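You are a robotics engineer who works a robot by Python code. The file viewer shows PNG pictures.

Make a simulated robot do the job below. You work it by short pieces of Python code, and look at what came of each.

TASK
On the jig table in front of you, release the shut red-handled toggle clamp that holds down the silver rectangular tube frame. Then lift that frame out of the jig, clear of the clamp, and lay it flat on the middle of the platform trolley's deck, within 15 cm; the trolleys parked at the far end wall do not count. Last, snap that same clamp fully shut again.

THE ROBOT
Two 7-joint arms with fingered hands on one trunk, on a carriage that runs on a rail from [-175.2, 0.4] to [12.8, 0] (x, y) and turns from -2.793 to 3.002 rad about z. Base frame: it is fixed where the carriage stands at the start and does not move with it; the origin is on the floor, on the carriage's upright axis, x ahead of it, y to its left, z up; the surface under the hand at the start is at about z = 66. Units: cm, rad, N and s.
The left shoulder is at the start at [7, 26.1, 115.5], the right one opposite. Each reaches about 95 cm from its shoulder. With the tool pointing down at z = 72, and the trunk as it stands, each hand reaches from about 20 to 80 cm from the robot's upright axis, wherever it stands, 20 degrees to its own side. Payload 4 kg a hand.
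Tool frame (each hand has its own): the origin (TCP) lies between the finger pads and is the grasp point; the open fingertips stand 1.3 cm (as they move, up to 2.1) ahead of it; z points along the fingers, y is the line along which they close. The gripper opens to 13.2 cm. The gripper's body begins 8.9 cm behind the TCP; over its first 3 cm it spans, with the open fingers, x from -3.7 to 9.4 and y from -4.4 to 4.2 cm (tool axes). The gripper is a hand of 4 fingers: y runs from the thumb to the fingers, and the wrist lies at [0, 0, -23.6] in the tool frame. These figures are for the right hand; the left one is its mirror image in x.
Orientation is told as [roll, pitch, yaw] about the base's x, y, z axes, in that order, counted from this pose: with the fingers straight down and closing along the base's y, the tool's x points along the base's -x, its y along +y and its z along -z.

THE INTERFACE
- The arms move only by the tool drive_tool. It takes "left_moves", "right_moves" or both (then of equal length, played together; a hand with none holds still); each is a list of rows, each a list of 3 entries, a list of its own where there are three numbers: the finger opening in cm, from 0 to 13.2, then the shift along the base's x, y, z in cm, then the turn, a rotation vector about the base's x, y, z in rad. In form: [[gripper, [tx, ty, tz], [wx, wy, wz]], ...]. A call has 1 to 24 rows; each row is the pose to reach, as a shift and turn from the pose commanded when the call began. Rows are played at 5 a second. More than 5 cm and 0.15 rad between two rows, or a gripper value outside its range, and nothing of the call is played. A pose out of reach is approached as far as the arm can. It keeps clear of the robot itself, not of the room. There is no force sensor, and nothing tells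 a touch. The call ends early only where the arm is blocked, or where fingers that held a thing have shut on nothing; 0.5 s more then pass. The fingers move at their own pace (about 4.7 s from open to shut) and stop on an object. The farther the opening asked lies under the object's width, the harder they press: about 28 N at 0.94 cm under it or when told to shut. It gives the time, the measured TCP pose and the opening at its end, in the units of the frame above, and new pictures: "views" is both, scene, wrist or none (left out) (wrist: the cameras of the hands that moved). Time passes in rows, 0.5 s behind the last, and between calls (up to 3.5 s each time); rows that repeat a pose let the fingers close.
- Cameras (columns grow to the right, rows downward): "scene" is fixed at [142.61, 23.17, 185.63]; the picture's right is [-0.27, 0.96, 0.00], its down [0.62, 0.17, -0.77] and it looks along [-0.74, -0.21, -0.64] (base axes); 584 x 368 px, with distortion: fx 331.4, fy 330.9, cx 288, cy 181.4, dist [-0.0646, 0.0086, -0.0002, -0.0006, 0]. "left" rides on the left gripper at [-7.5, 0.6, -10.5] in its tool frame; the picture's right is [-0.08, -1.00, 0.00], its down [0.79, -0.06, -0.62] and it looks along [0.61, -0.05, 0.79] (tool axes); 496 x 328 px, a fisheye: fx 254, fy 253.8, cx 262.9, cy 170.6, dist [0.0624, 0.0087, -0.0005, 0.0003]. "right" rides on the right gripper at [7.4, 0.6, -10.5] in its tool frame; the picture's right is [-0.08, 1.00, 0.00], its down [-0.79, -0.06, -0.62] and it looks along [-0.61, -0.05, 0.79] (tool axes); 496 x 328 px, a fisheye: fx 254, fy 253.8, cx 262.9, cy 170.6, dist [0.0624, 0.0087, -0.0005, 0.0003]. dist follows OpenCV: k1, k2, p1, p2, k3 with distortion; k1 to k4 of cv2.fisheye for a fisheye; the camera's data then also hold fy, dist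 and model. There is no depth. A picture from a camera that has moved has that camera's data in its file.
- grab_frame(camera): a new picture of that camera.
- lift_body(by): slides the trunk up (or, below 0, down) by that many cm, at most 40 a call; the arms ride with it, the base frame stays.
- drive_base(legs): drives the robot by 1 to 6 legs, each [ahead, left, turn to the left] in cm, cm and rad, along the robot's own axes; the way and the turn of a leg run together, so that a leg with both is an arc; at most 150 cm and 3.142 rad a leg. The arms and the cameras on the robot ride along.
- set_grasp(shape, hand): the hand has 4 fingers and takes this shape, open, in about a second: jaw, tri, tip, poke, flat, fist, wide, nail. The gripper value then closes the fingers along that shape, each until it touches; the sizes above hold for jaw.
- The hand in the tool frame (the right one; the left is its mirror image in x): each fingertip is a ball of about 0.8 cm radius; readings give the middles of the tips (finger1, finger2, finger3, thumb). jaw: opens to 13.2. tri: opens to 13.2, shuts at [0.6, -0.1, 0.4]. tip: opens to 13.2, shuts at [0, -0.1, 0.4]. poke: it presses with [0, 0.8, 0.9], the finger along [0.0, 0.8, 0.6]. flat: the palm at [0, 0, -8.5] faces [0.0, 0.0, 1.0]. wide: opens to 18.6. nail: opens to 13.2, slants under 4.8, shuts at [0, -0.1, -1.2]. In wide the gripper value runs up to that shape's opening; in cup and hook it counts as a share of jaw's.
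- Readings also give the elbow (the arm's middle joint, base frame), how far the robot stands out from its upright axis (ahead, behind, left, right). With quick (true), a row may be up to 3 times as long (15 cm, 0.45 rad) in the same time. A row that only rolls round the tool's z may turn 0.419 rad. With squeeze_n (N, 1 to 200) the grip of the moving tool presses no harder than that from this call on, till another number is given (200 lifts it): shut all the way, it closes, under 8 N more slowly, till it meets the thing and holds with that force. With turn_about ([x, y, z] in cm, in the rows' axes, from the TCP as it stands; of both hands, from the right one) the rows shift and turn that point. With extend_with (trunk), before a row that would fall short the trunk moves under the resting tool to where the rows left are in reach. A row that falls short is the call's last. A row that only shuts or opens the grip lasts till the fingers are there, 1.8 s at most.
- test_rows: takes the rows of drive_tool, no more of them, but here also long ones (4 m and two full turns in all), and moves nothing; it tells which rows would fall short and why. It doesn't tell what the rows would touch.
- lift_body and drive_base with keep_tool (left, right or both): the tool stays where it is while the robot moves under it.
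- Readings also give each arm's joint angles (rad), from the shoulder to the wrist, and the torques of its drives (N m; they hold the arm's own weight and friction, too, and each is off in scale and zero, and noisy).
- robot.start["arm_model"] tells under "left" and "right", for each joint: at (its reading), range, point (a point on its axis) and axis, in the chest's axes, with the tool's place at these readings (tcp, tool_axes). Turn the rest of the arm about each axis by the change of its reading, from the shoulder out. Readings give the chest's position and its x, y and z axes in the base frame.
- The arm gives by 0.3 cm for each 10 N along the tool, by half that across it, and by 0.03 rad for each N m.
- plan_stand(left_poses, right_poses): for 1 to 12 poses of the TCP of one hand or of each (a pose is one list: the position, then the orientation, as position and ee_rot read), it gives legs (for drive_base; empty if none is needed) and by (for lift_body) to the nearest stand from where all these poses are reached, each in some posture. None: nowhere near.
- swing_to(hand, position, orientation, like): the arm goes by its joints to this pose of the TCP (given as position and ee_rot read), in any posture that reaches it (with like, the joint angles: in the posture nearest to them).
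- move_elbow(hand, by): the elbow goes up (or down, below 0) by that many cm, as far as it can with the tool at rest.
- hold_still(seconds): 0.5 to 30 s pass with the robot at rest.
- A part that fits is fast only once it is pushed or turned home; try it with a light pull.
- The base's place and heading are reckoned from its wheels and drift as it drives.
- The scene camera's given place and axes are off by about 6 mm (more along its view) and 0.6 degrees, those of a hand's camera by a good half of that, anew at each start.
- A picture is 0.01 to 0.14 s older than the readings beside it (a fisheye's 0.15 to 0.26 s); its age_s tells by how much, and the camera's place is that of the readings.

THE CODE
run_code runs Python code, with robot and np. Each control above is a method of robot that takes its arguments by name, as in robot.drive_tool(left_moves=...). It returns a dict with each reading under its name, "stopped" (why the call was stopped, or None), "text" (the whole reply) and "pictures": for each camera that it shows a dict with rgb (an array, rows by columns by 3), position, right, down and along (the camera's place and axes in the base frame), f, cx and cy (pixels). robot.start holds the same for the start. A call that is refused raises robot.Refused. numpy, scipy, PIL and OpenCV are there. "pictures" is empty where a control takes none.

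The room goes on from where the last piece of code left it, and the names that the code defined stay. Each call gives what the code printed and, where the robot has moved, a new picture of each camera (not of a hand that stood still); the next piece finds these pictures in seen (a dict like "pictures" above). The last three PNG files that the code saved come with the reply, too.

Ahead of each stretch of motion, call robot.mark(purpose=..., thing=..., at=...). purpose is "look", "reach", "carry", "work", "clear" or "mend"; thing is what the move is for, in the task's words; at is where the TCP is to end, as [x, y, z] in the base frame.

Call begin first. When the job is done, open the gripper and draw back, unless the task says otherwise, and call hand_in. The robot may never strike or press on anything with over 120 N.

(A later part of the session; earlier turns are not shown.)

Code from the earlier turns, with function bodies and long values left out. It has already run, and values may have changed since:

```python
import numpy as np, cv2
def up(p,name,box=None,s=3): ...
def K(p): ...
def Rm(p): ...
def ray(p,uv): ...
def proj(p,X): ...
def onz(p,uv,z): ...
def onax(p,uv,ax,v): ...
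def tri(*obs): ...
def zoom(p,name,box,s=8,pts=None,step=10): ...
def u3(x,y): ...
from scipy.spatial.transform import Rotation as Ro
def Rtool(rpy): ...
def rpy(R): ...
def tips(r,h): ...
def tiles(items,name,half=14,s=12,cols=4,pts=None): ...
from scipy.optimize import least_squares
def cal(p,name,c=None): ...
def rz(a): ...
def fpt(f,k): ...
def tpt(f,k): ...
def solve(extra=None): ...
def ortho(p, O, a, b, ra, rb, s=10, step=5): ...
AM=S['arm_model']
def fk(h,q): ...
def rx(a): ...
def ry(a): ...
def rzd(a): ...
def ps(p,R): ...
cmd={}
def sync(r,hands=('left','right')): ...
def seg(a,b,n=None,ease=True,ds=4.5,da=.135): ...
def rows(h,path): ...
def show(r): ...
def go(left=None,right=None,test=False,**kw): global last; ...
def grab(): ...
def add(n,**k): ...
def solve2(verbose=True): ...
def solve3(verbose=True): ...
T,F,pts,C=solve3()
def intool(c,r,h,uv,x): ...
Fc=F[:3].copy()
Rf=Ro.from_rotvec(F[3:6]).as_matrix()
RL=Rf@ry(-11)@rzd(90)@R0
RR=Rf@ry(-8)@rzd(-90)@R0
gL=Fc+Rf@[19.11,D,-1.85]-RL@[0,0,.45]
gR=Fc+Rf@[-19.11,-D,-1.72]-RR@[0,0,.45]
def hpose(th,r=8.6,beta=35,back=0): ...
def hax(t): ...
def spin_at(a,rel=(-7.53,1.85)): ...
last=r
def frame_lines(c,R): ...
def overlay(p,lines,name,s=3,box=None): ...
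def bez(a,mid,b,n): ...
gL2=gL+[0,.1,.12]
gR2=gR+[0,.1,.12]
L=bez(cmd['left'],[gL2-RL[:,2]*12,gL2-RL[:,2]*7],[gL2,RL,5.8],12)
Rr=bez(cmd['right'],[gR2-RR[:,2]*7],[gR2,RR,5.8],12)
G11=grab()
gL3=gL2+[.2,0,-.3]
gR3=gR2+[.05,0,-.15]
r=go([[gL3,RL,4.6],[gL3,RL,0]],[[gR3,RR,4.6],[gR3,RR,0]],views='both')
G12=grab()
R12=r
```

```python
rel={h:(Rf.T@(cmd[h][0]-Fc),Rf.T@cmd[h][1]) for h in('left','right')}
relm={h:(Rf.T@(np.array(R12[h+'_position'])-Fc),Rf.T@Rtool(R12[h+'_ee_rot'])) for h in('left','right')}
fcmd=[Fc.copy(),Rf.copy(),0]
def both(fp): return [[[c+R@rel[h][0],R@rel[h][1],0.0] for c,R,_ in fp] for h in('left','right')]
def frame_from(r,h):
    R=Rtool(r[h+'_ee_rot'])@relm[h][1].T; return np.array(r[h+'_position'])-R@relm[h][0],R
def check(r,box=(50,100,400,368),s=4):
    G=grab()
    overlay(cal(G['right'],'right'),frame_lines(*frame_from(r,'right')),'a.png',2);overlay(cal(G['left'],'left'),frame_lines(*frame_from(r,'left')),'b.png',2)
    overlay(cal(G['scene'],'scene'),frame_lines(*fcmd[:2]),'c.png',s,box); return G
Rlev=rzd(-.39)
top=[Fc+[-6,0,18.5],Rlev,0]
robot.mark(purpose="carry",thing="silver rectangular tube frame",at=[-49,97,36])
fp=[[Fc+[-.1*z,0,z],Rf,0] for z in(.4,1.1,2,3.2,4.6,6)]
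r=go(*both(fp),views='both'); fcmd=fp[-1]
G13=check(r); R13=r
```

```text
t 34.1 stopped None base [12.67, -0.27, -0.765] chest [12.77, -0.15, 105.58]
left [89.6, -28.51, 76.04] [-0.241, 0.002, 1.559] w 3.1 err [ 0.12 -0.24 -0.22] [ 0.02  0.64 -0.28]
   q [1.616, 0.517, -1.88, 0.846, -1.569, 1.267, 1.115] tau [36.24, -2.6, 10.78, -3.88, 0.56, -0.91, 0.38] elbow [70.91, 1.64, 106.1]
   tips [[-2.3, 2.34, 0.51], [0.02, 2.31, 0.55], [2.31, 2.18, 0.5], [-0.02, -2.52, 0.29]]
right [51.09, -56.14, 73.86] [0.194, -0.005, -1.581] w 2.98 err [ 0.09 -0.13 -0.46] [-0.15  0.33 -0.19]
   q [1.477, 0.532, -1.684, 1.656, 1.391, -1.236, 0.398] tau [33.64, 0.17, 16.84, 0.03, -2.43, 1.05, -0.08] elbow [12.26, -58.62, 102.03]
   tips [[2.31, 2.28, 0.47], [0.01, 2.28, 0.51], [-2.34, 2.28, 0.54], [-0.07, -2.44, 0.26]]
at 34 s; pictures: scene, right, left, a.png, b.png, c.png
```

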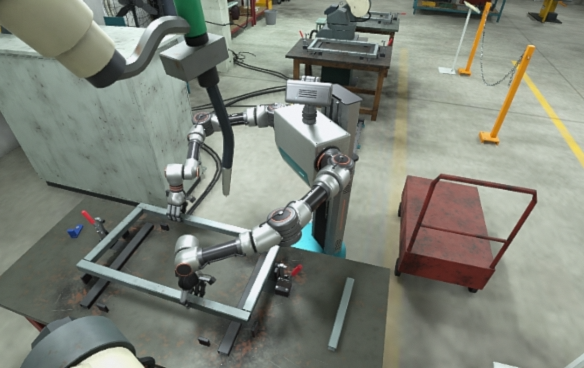

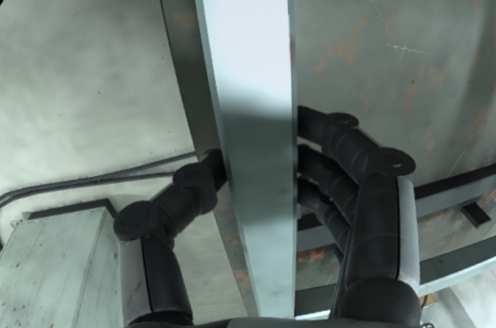

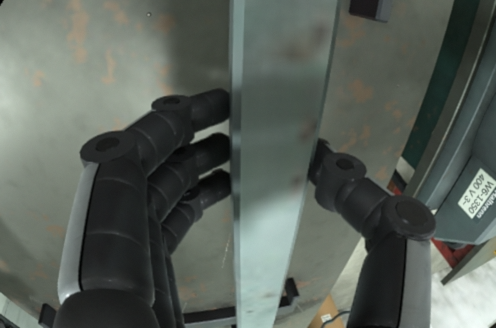

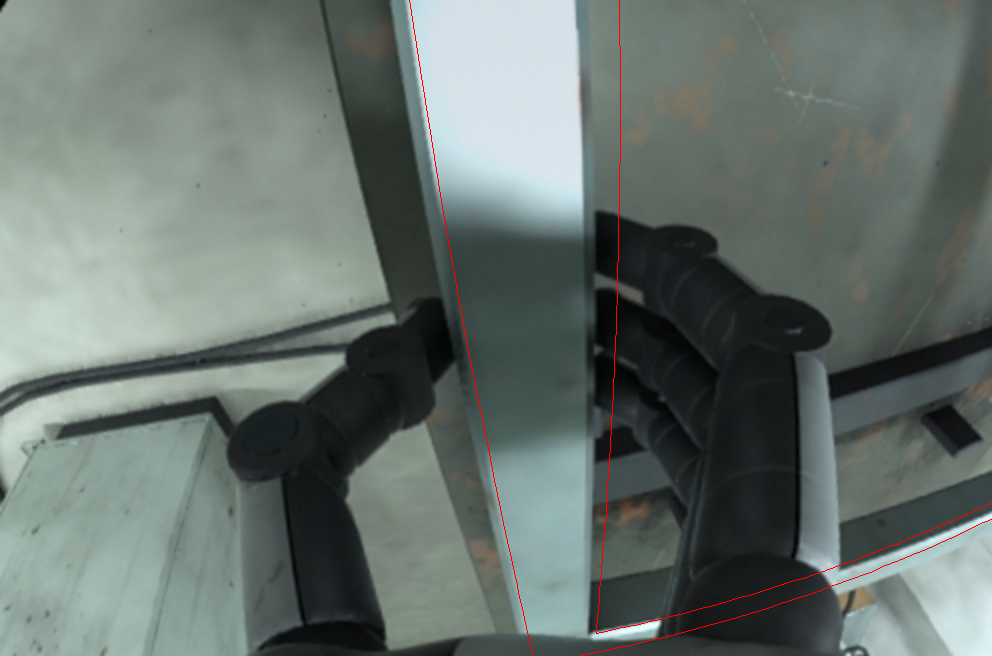

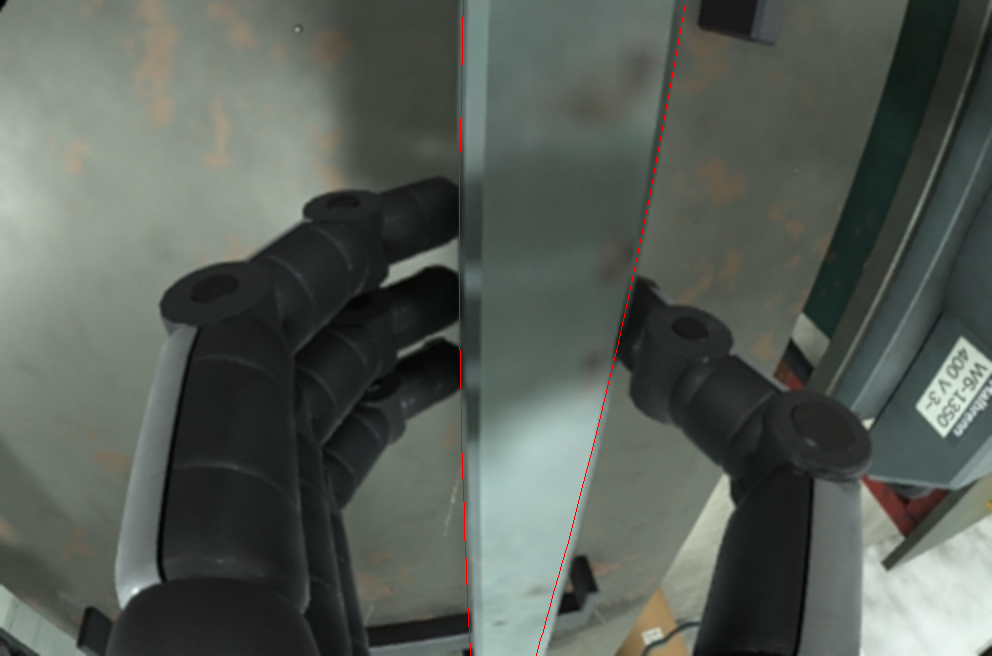

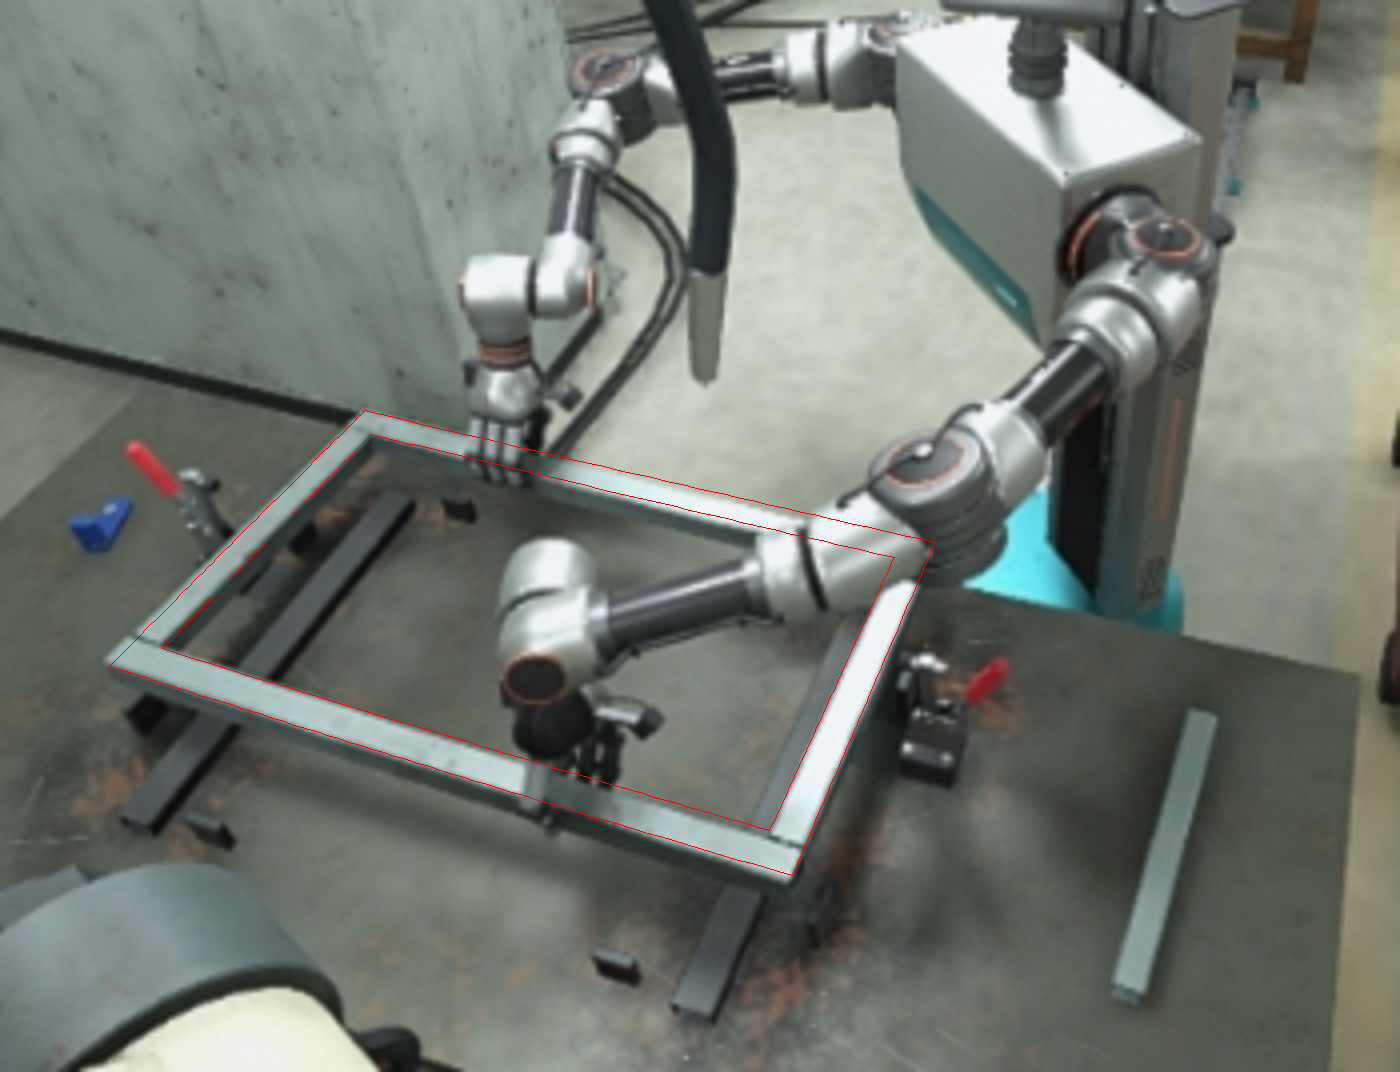

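```python
fp=seg(fcmd,top,n=8)
r=go(*both(fp),views='both'); fcmd=fp[-1]
G14=check(r); R14=r
```

```text
t 37.1 stopped None base [12.67, -0.27, -0.765] chest [12.73, -0.16, 105.57]
left [83.95, -28.32, 87.51] [-0.19, -0.002, 1.562] w 3.0 err [-0.07 -0.05 -0.13] [ 0.12  0.11 -0.11]
   q [1.803, 0.564, -1.845, 1.047, -1.508, 1.477, 1.225] tau [34.09, -3.56, 12.39, -2.95, 0.92, -0.58, 0.42] elbow [70.96, 3.75, 112.2]
   tips [[-2.3, 2.18, 0.48], [-0.05, 2.21, 0.53], [2.31, 2.18, 0.5], [-0.01, -2.59, 0.37]]
right [45.35, -56.14, 87.8] [0.137, 0.004, -1.579] w 2.97 err [-0.14 -0.13 -0.13] [ 0.23  0.15 -0.08]
   q [1.693, 0.656, -1.578, 1.819, 1.627, -1.485, 0.408] tau [31.21, -0.42, 17.32, -1.57, -2.22, 1.15, -0.09] elbow [7.87, -59.83, 109.47]
   tips [[2.3, 2.28, 0.54], [0.01, 2.28, 0.51], [-2.34, 2.28, 0.54], [-0.07, -2.44, 0.26]]
at 37 s; pictures: scene, right, left, a.png, b.png, c.png
```

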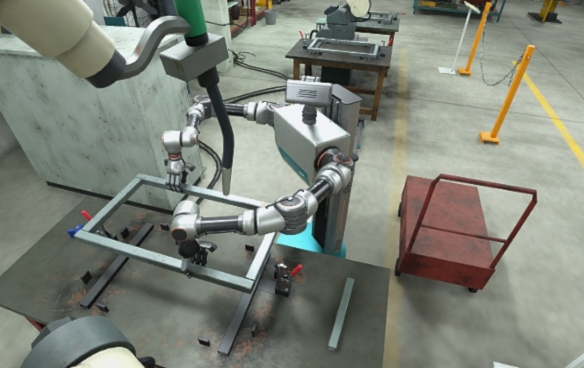

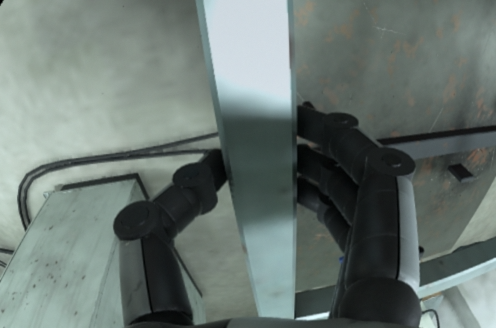

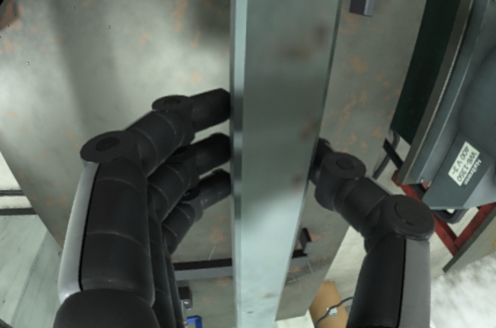

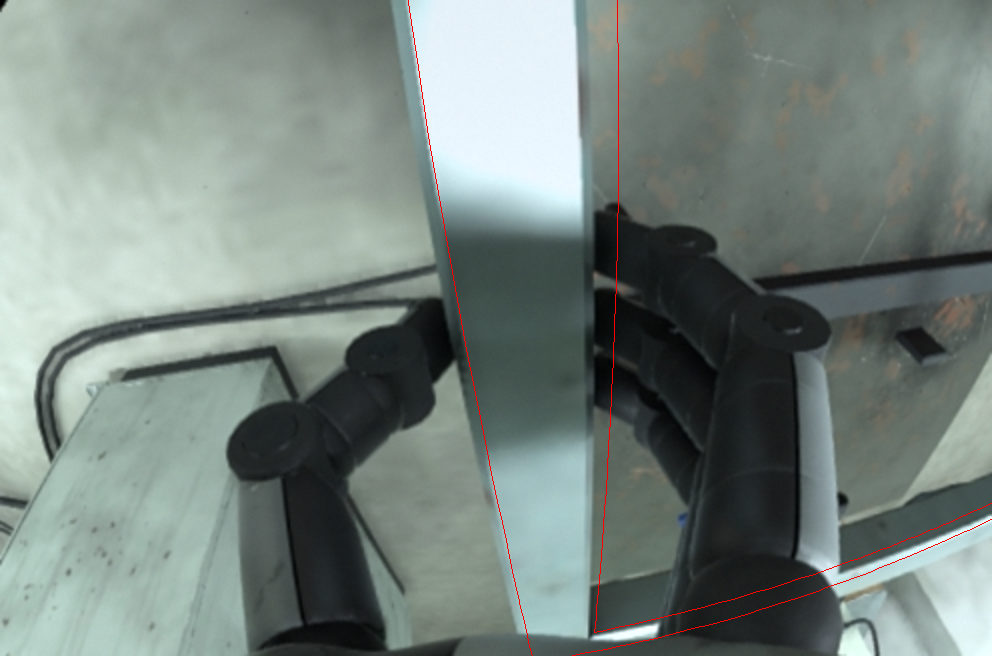

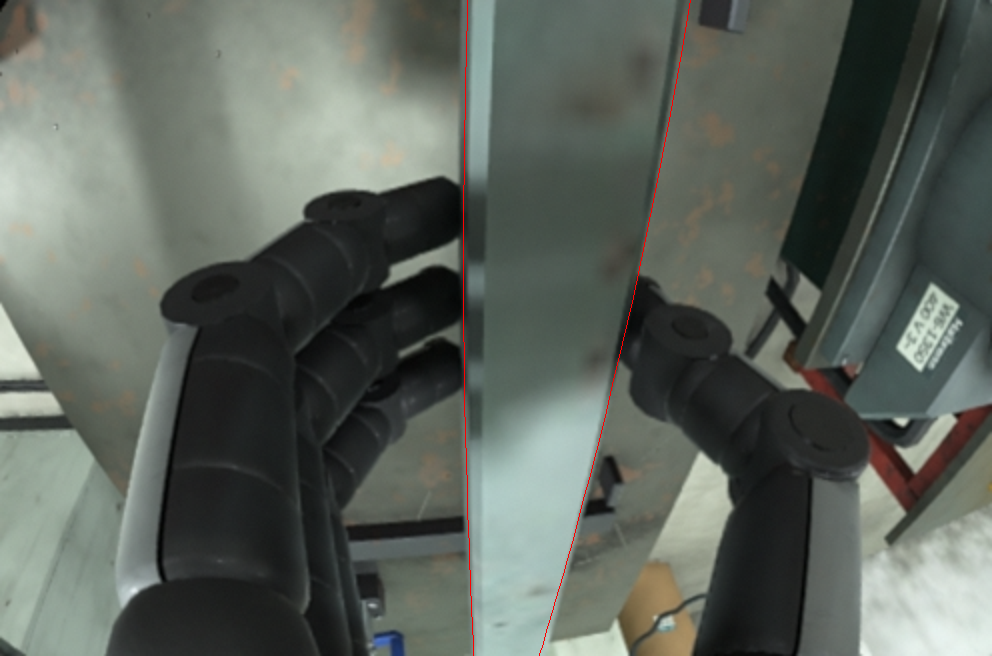

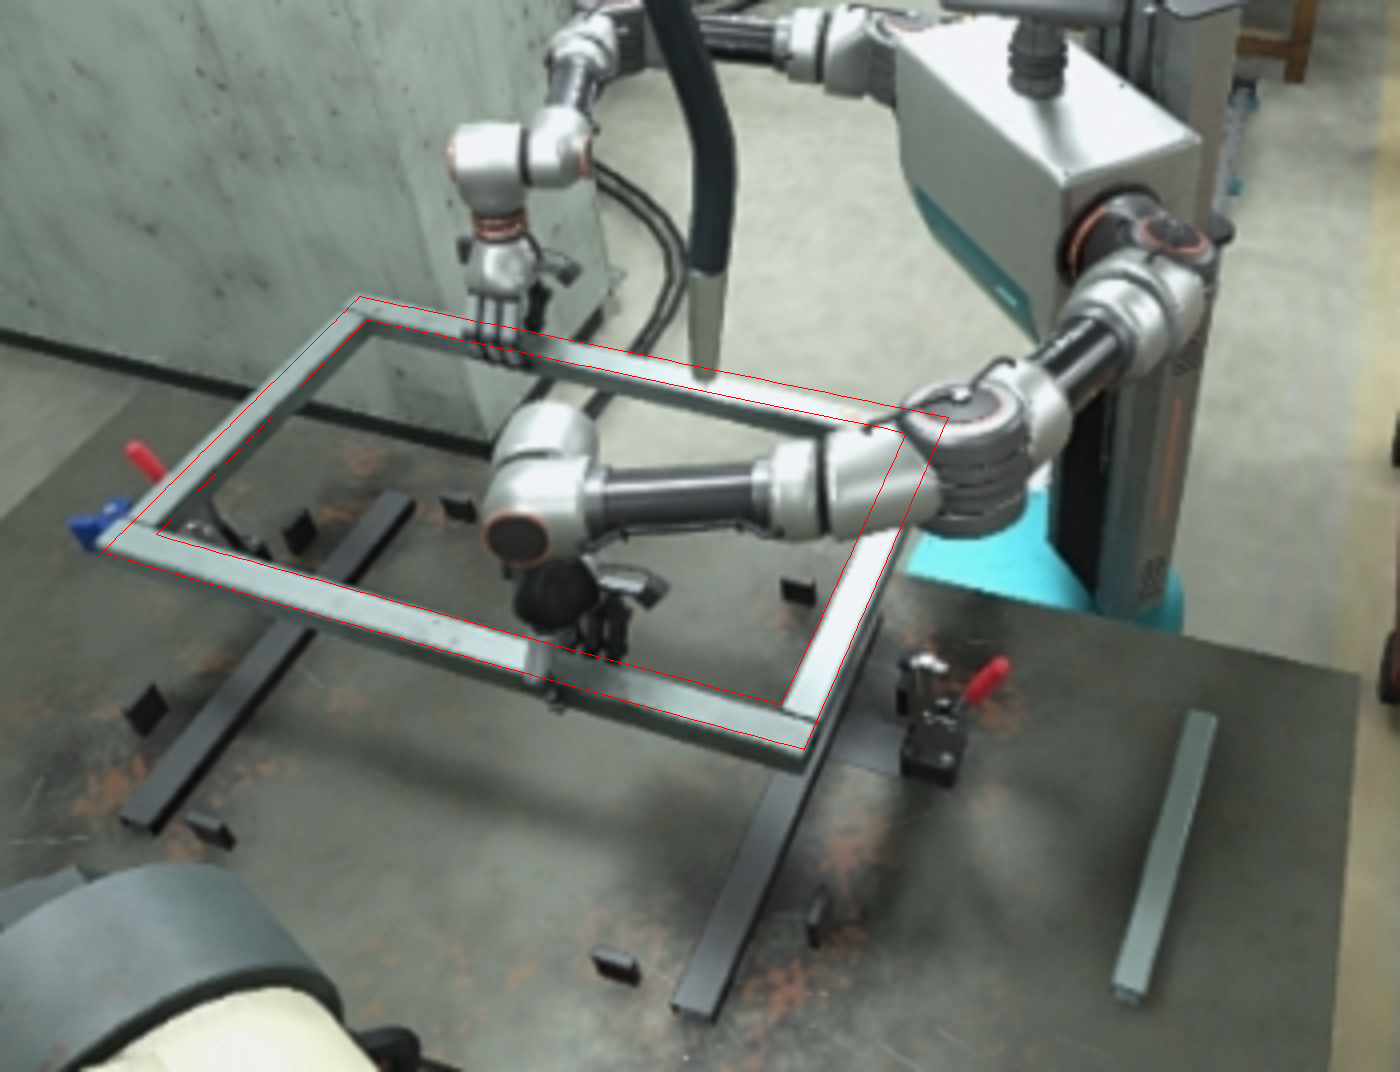

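```python
def chest(r):
    A=np.array(r['chest axes']); return np.array(r['chest position']),np.arctan2(A[0,1],A[0,0])
def ride(r0,r1):
    global fcmd
    (p0,a0),(p1,a1)=chest(r0),chest(r1); Z=rz(a1-a0)
    for h in cmd: cmd[h]=[p1+Z@(cmd[h][0]-p0),Z@cmd[h][1],cmd[h][2]]
    fcmd=[p1+Z@(fcmd[0]-p0),Z@fcmd[1],0]
def leg(r,x):
    p,a=chest(r); v=rz(-a)@np.array([x-p[0],-(x-p[0])*0.4/188,0]); return [float(v[0]),float(v[1]),0]
r=robot.drive_base(legs=[leg(last,-40)]); ride(last,r); last=r; show(r)
G15=check(r,(150,0,584,300),3); R15=r; print(fcmd)
```

```text
t 40.5 stopped None base [-38.74, 0.35, -0.768] chest [-38.32, -0.09, 105.54]
left [32.77, -28.4, 87.49] [-0.19, -0.002, 1.562] w 3.0 err [-0.2  -0.19 -0.12] [ 0.12  0.11 -0.11]
   q [1.803, 0.562, -1.845, 1.047, -1.508, 1.477, 1.225] tau [34.16, -4.19, 12.22, -3.12, 0.93, -0.64, 0.38] elbow [20.04, 3.81, 112.45]
   tips [[-2.3, 2.18, 0.48], [-0.05, 2.21, 0.53], [2.31, 2.18, 0.5], [-0.01, -2.59, 0.37]]
right [-5.83, -55.84, 87.7] [0.137, 0.004, -1.579] w 2.97 err [-0.27  0.1  -0.2 ] [ 0.23  0.15 -0.07]
   q [1.693, 0.656, -1.576, 1.82, 1.628, -1.487, 0.41] tau [31.6, -0.31, 17.32, -1.66, -2.23, 1.16, -0.07] elbow [-43.23, -59.42, 109.43]
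   tips [[2.3, 2.28, 0.54], [0.01, 2.28, 0.51], [-2.34, 2.28, 0.54], [-0.07, -2.44, 0.26]]
[array([ 13.66, -42.18,  89.21]), array([[ 1.  ,  0.01,  0.  ],
       [-0.01,  1.  ,  0.  ],
       [ 0.  ,  0.  ,  1.  ]]), 0]
at 41 s; pictures: scene, right, left, a.png, b.png, c.png
```

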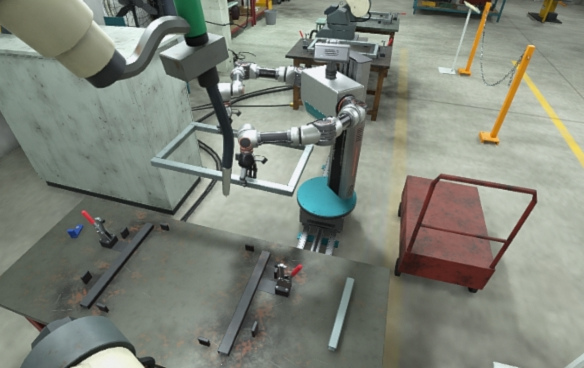

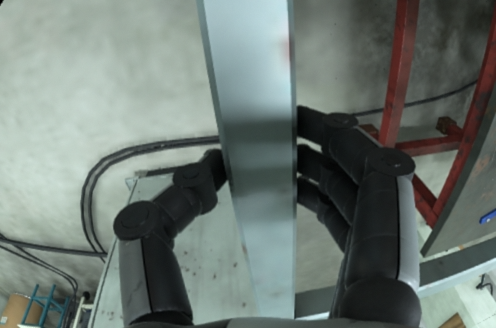

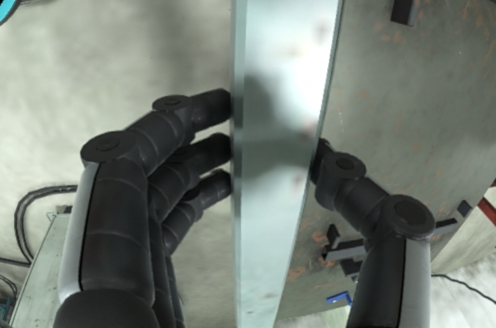

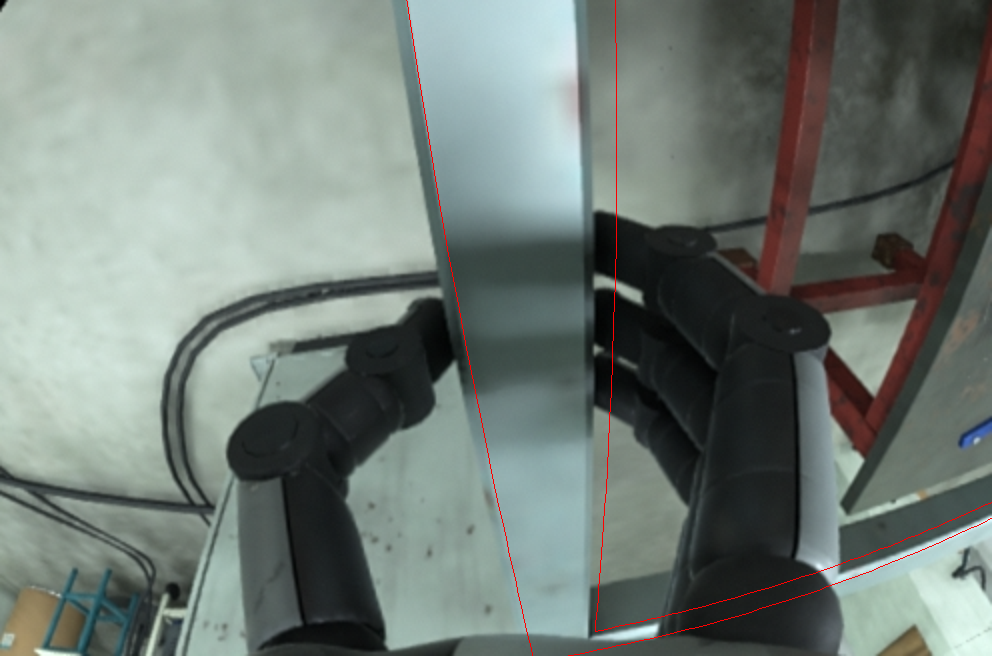

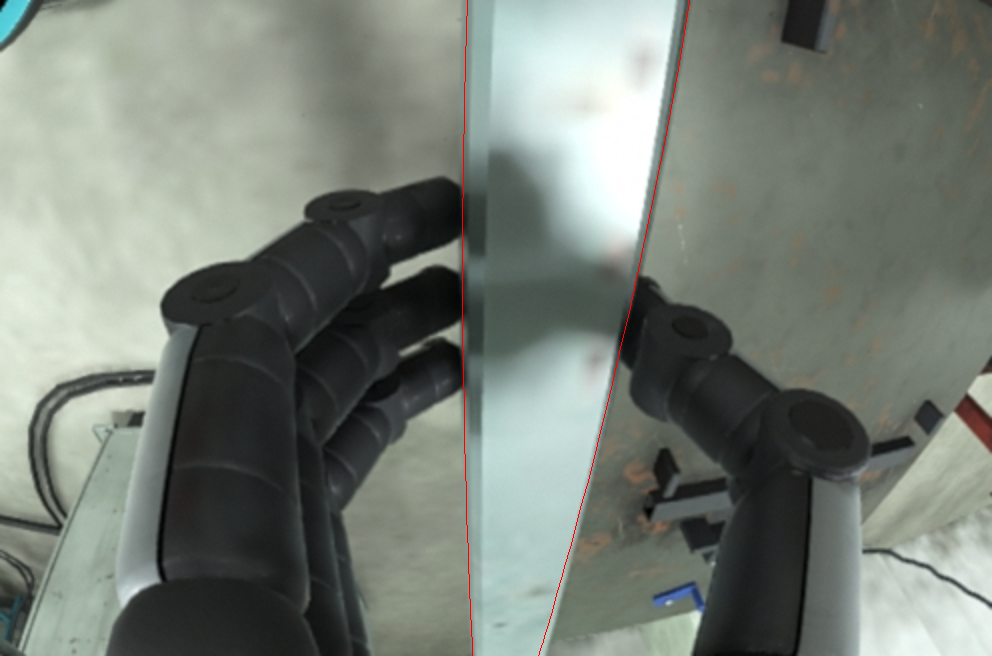

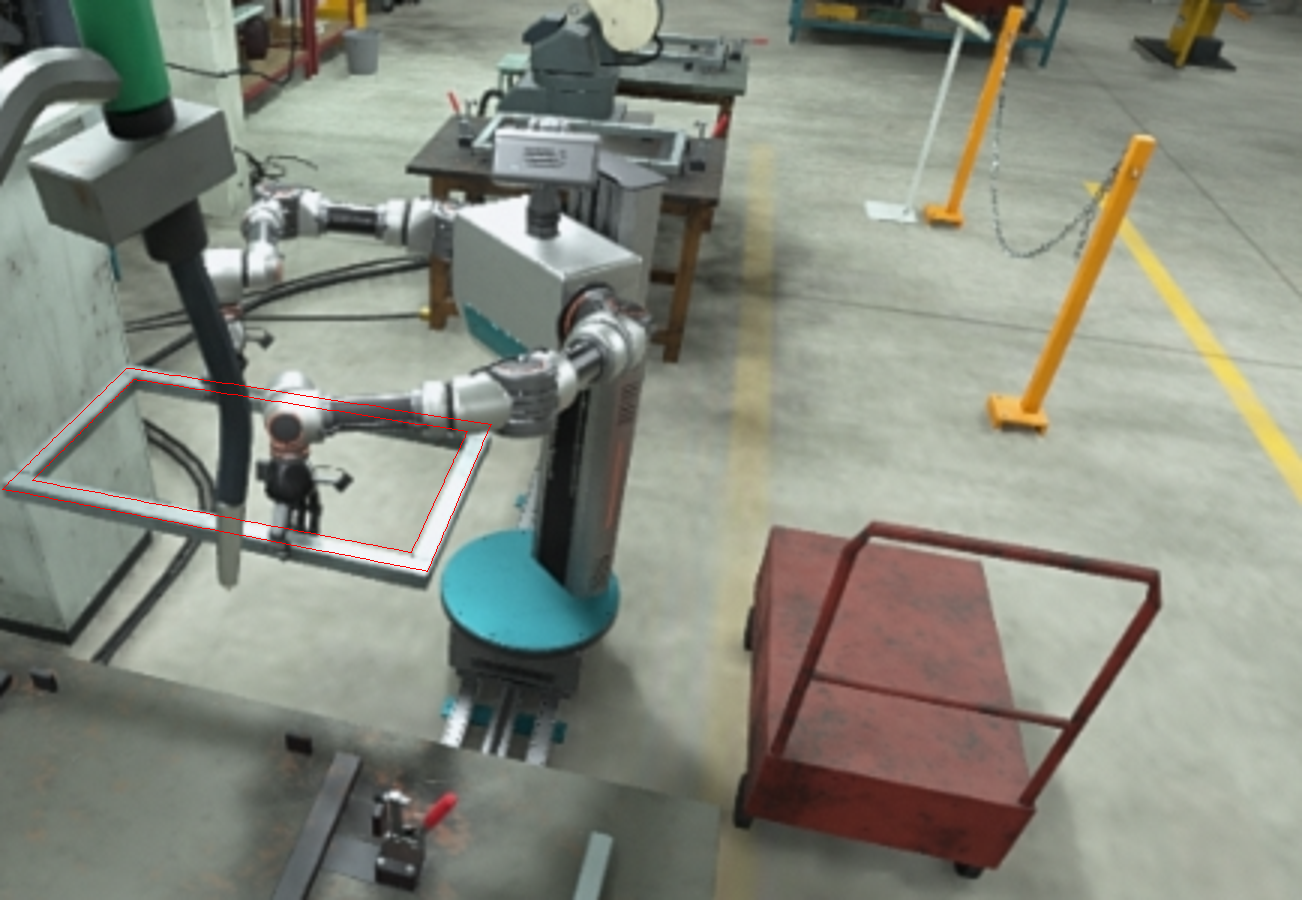

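```python
cp,ca=chest(last)
Cpose=[np.array([cp[0]+74,cp[1]-2,101.5]),rzd(-.31),0]
fp=seg(fcmd,Cpose,n=16)
go(*both(fp),test=True)
for yy in (78,79,80):
    print(yy); go(*both([Cpose,[np.array([cp[0]+yy,cp[1]-3.5,77.0]),rzd(-.31),0]]),test=True)
```

```text
right hand would fall short: row 16 (row 16: joint 2 at its end (1 is at the shoulder); short by 0.8 cm and 0.0 rad; the last pose is in reach with the trunk moved by 5.0 cm; with extend_with the robot looks for a place from which the rows are in reach)
left fingertips at the last pose, as now bent (base frame): [[52.8, 14.1, 98.9], [52.8, 11.8, 98.9], [52.7, 9.5, 98.9], [57.4, 11.7, 99.9]]
right fingertips at the last pose, as now bent (base frame): [[18.6, -13.7, 99.9], [18.6, -16.0, 99.9], [18.6, -18.3, 99.9], [13.9, -15.9, 99.5]]
78
right hand would fall short: row 1, 2 (row 1: joint 2 at its end (1 is at the shoulder); short by 0.6 cm and 0.0 rad; no clear posture reaches the last pose from here; it does with the tool turned by [0.175, -0.192, 0.017] rad about the base axes; with extend_with the robot looks for a place from which the rows are in reach)
left fingertips at the last pose, as now bent (base frame): [[56.8, 12.6, 74.4], [56.8, 10.3, 74.4], [56.7, 8.0, 74.4], [61.4, 10.2, 75.4]]
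right fingertips at the last pose, as now bent (base frame): [[22.6, -15.2, 75.4], [22.6, -17.5, 75.4], [22.6, -19.8, 75.4], [17.9, -17.4, 75.0]]
79
left hand would fall short: row 2 (row 2: joint 4 at its end (1 is at the shoulder); short by 1.0 cm and 0.0 rad; another posture of the arm reaches the last pose; with extend_with the robot looks for a place from which the rows are in reach)
right hand would fall short: row 1, 2 (row 1: joint 2 at its end (1 is at the shoulder); short by 0.6 cm and 0.0 rad; no clear posture reaches the last pose from here; it does with the tool turned by [0.175, -0.192, 0.017] rad about the base axes; with extend_with the robot looks for a place from which the rows are in reach)
left fingertips at the last pose, as now bent (base frame): [[57.8, 12.6, 74.4], [57.8, 10.3, 74.4], [57.7, 8.0, 74.4], [62.4, 10.2, 75.4]]
right fingertips at the last pose, as now bent (base frame): [[23.6, -15.2, 75.4], [23.6, -17.5, 75.4], [23.6, -19.8, 75.4], [18.9, -17.4, 75.0]]
80
left hand would fall short: row 2 (row 2: joint 4 at its end (1 is at the shoulder); short by 3.9 cm and 0.0 rad; another posture of the arm reaches the last pose; with extend_with the robot looks for a place from which the rows are in reach)
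right hand would fall short: row 1, 2 (row 1: joint 2 at its end (1 is at the shoulder); short by 0.6 cm and 0.0 rad; no clear posture reaches the last pose from here; it does with the tool turned by [0.175, -0.192, 0.017] rad about the base axes; with extend_with the robot looks for a place from which the rows are in reach)
left fingertips at the last pose, as now bent (base frame): [[58.8, 12.6, 74.4], [58.8, 10.3, 74.4], [58.7, 8.0, 74.4], [63.4, 10.2, 75.4]]
right fingertips at the last pose, as now bent (base frame): [[24.6, -15.2, 75.4], [24.6, -17.5, 75.4], [24.6, -19.8, 75.4], [19.9, -17.4, 75.0]]
at 41 s; pictures: scene
```

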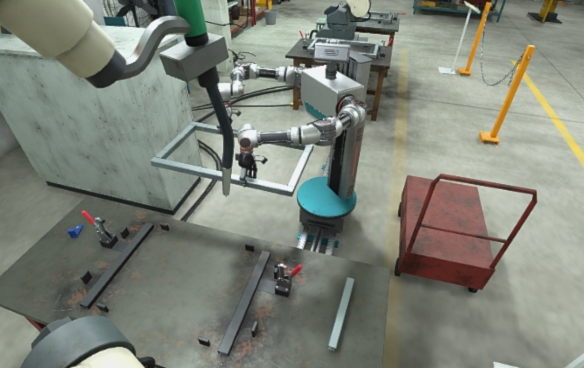

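```python
def ik(h,p,R,q0,m=.03):
    lo,hi=np.array(AM[h]['range']).T; lo=lo+m; hi=hi-m; lo[3]=.55
    def f(q):
        t,Q,_=fk(h,q); return np.concatenate([t-p,20*Ro.from_matrix(Q@R.T).as_rotvec(),.02*(q-q0)])
    o=least_squares(f,np.clip(q0,lo+1e-3,hi-1e-3),bounds=(lo,hi)); return o.x,np.linalg.norm(o.fun[:6])
def maxy(h,xr,th,xf=-35,ztop=37.15,zc=64):
    lo,hi=np.array(AM[h]['range']).T; lo=lo+.03; hi=hi-.03; lo[3]=.6
    q0=np.array(last[h+'_joint angles']); Z=rzd(-th); Rw=rzd(89.7)
    def f(x):
        t,Q,_=fk(h,x[:7]); p=Z@(np.array([xf-xr,x[7],ztop-zc])+Rw@rel[h][0])
        return np.concatenate([30*(t-p),600*Ro.from_matrix(Q@(Z@Rw@rel[h][1]).T).as_rotvec(),[.3*(100-x[7])],.05*(x[:7]-q0)])
    o=least_squares(f,np.r_[q0,60],bounds=(np.r_[lo,0],np.r_[hi,100])); return o.x[7],o.x[:7]
for xr in(-38.3,-44,-50):
    print(xr,[(th,round(maxy('left',xr,th)[0],1),round(maxy('right',xr,th)[0],1)) for th in(42,46,50,54)])
print(maxy('left',-38.3,50),maxy('right',-38.3,50))
```

```text
-38.3 [(42, np.float64(76.8), np.float64(70.7)), (46, np.float64(75.9), np.float64(74.2)), (50, np.float64(74.8), np.float64(77.5)), (54, np.float64(73.6), np.float64(80.7))]
-44 [(42, np.float64(76.4), np.float64(73.9)), (46, np.float64(75.4), np.float64(77.0)), (50, np.float64(74.1), np.float64(79.9)), (54, np.float64(72.8), np.float64(82.7))]
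-50 [(42, np.float64(75.5), np.float64(75.9)), (46, np.float64(74.3), np.float64(78.7)), (50, np.float64(72.9), np.float64(81.3)), (54, np.float64(71.4), np.float64(83.8))]
(np.float64(74.78119491479067), array([ 1.78,  0.91, -2.54,  0.6 , -0.85,  1.09,  0.22])) (np.float64(77.50241316363696), array([ 1.47, -0.37, -1.62,  1.1 ,  1.4 , -1.42,  0.79]))
at 41 s; pictures: none, as the robot has not moved
```

```python
Q0={'left':np.array([1.55,.9,-1.6,.7,-1.55,1.3,.4]),'right':np.array([1.47,-.3,-1.62,1.1,1.4,-1.42,.79])}
def maxy(h,xr,th,xf=-35,ztop=37.15,zc=64):
    Z=rzd(-th); Rw=rzd(89.7); a,b=66,86; qq=None
    for i in range(7):
        y=(a+b)/2
        q,e=ik(h,Z@(np.array([xf-xr,y,ztop-zc])+Rw@rel[h][0]),Z@Rw@rel[h][1],Q0[h])
        if e<.03: a=y; qq=q
        else: b=y
    return round(a,1),qq
for xr in(-38.3,-44,-50):
    print(xr,[(th,maxy('left',xr,th)[0],maxy('right',xr,th)[0]) for th in(42,46,50,54)])
print(maxy('left',-38.3,50),maxy('right',-38.3,50))
```

```text
-38.3 [(42, 77.2, 70.7), (46, 77.2, 74.1), (50, 76.0, 77.4), (54, 74.8, 80.7)]
-44 [(42, 77.7, 73.8), (46, 76.6, 76.9), (50, 75.4, 79.9), (54, 74.1, 82.7)]
-50 [(42, 76.9, 75.8), (46, 75.7, 78.7), (50, 74.3, 81.3), (54, 71.9, 83.8)]
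(76.0, array([ 1.13,  0.77, -0.07,  0.55, -2.77,  1.58,  0.08])) (77.4, array([ 1.47, -0.37, -1.62,  1.11,  1.4 , -1.42,  0.8 ]))
at 41 s; pictures: none, as the robot has not moved
```

```python
Cpose=[np.array([cp[0]+71.5,cp[1]-5.4,101.5]),rzd(-2.8),0]
fp=seg(fcmd,Cpose,n=15)
a=both(fp)
t=robot.test_rows(left_moves=rows('left',a[0]),right_moves=rows('right',a[1]))['text']; print(t[:300])
if t.startswith('every'):
    r=go(*a); fcmd=fp[-1]
    G16=check(r,(150,0,584,300),3); R16=r
```

```text
every row is in reach
left fingertips at the last pose, as now bent (base frame): [[51.0, 9.9, 98.9], [50.9, 7.6, 98.9], [50.7, 5.3, 98.9], [55.4, 7.4, 99.9]]
right fingertips at the last pose, as now bent (base frame): [[15.7, -16.3, 99.9], [15.5, -18.6, 99.9], [15.4, -20.9, 99.9], [10.9, -18.4, 99
t 44.0 stopped None base [-38.77, 0.35, -0.768] chest [-38.19, 0.09, 105.51]
left [53.19, 7.51, 99.73] [-0.187, -0.003, 1.517] w 2.96 err [ 0.13 -0.15 -0.17] [ 0.19  0.28 -0.28]
   q [2.053, 1.038, -1.852, 0.675, -1.593, 1.663, 0.309] tau [25.62, -12.32, 9.1, -1.91, 0.78, -1.57, 0.35] elbow [20.17, 22.64, 114.58]
   tips [[-2.3, 2.18, 0.48], [-0.05, 2.21, 0.53], [2.31, 2.18, 0.5], [-0.01, -2.59, 0.37]]
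right [13.33, -18.3, 100.16] [0.135, 0.001, -1.625] w 2.96 err [-0.07  0.14 -0.03] [ 0.07  0.26 -0.31]
   q [1.92, -0.29, -1.428, 1.286, 1.775, -1.613, 0.897] tau [26.76, 8.27, 13.75, -4.5, -2.56, 0.18, -0.04] elbow [-18.6, -36.45, 117.77]
   tips [[2.3, 2.28, 0.54], [0.06, 2.3, 0.57], [-2.34, 2.28, 0.54], [-0.07, -2.44, 0.26]]
at 44 s; pictures: scene, right, left, a.png, b.png, c.png
```

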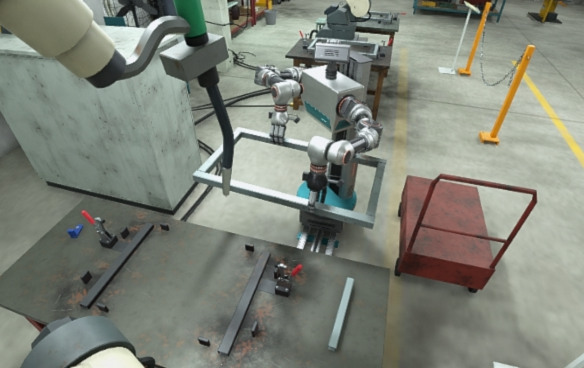

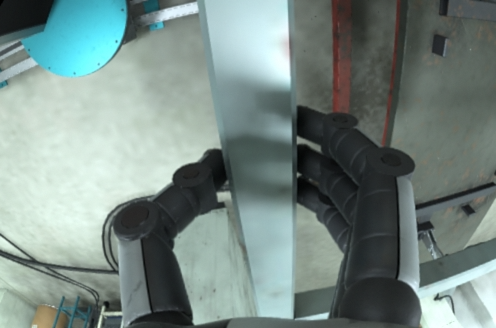

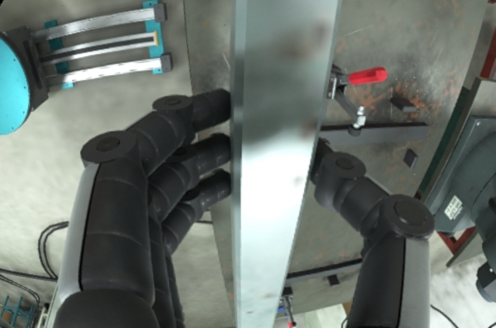

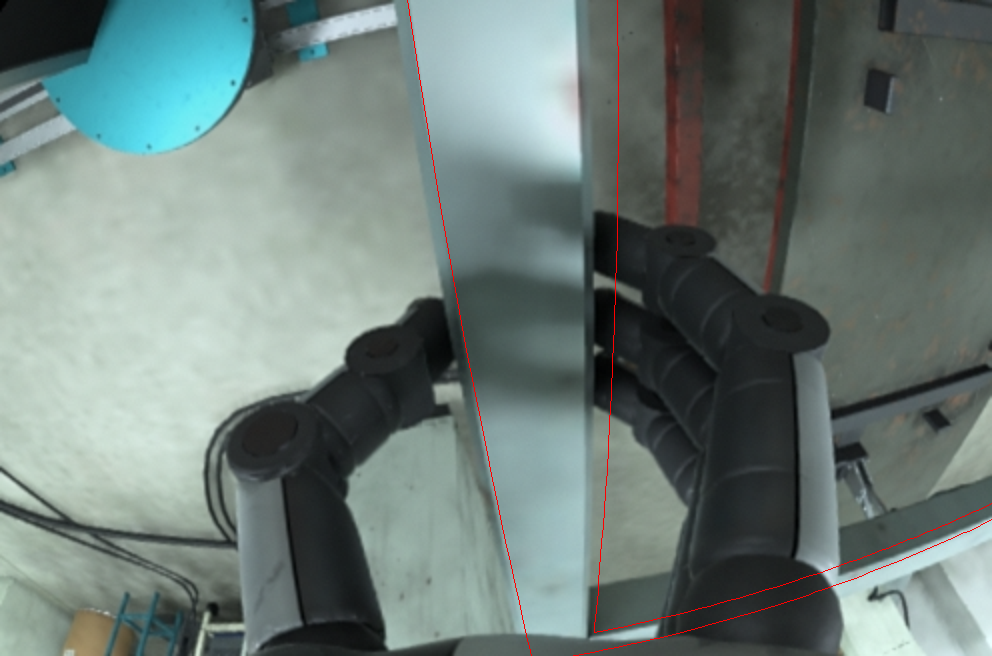

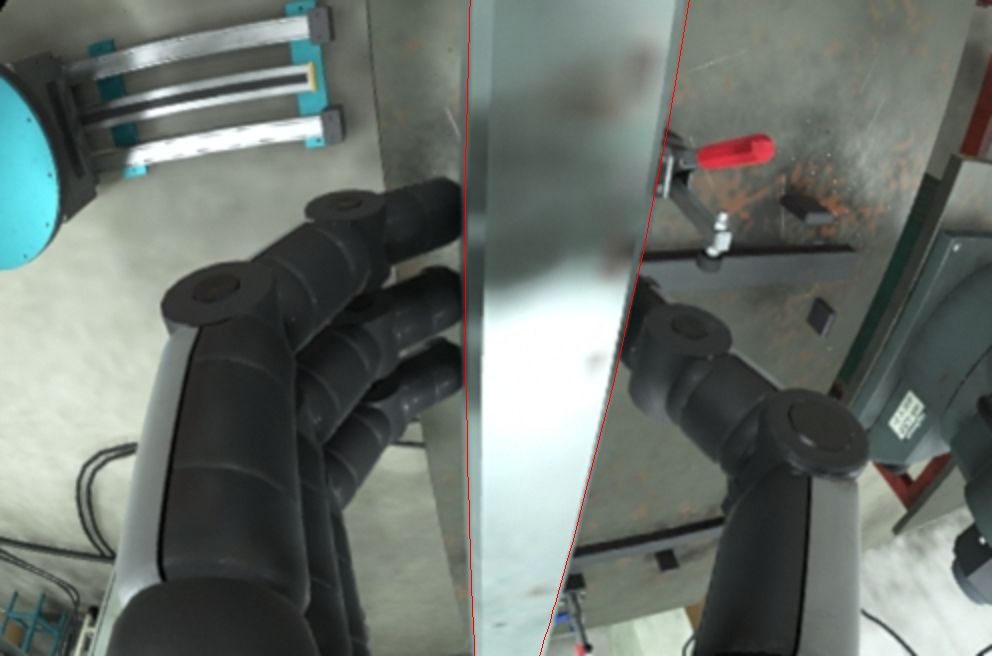

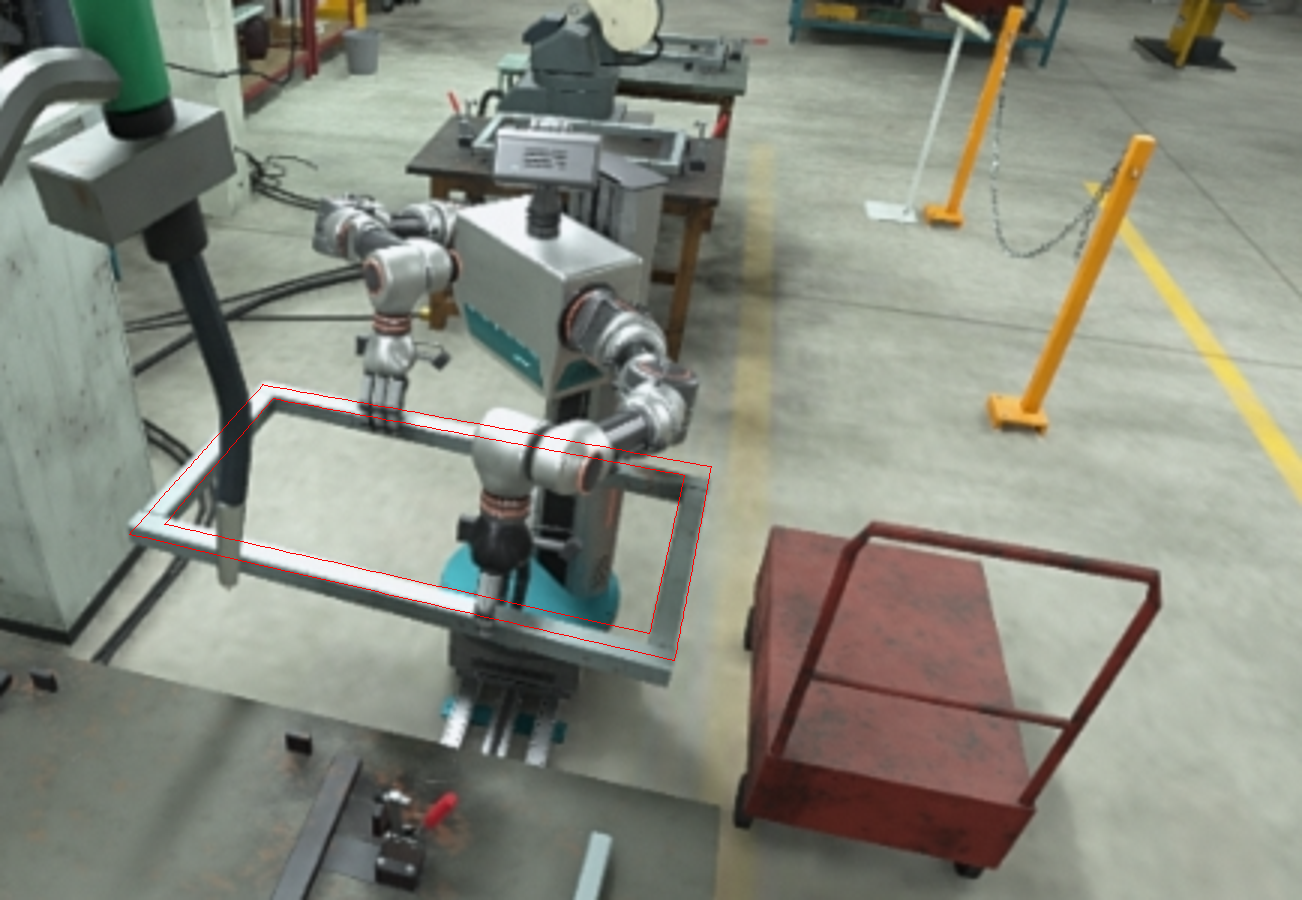

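```python
print('stand',onz(C['l0'],u3(215,65),0),'post',onz(C['s0'],u3(1468,412),0))
r=robot.drive_base(legs=[[0,0,float(np.radians(93.3))]]); ride(last,r); last=r; show(r)
G17=check(r,(290,60,584,300),5); R17=r; print(fcmd)
def trolley_lines(T):
    q=[tpt(T,k) for k in((1,1),(1,-1),(-1,-1),(-1,1),(1,1))]
    return [np.linspace(a,b,60) for a,b in zip(q,q[1:])]+[np.linspace(pts['hT1'],pts['hT2'],40)]
overlay(cal(G17['right'],'right'),trolley_lines(T),'a.png',3);overlay(cal(G17['left'],'left'),trolley_lines(T),'b.png',3)
```

```text
stand [ 54.61 131.57   0.  ] post [-207.34  149.8     0.  ]
t 48.4 stopped None base [-38.57, 0.22, 0.84] chest [-38.48, 0.41, 105.62]
left [-49.32, 91.56, 99.78] [-0.182, 0.004, 3.127] w 2.96 err [ 0.16  0.25 -0.23] [-0.58 -0.22 -0.2 ]
   q [2.051, 1.04, -1.848, 0.67, -1.587, 1.663, 0.309] tau [24.8, -12.66, 9.12, -2.03, 0.65, -1.66, 0.4] elbow [-63.37, 57.55, 114.7]
   tips [[-2.3, 2.18, 0.48], [-0.05, 2.21, 0.53], [2.31, 2.18, 0.5], [-0.01, -2.59, 0.37]]
right [-22.14, 52.65, 100.04] [0.136, 0.003, -0.015] w 2.96 err [-0.23 -0.01 -0.26] [-0.21  0.17 -0.22]
   q [1.92, -0.286, -1.429, 1.288, 1.773, -1.611, 0.895] tau [26.09, 8.91, 13.34, -4.02, -2.43, -0.13, -0.06] elbow [-2.83, 21.17, 118.0]
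   tips [[2.3, 2.28, 0.54], [0.06, 2.3, 0.57], [-2.34, 2.28, 0.54], [-0.07, -2.44, 0.26]]
[array([-35.6 ,  71.94, 101.61]), array([[ 0.01, -1.  ,  0.  ],
       [ 1.  ,  0.01,  0.  ],
       [ 0.  ,  0.  ,  1.  ]]), 0]
at 48 s; pictures: scene, right, left, c.png, a.png, b.png
```

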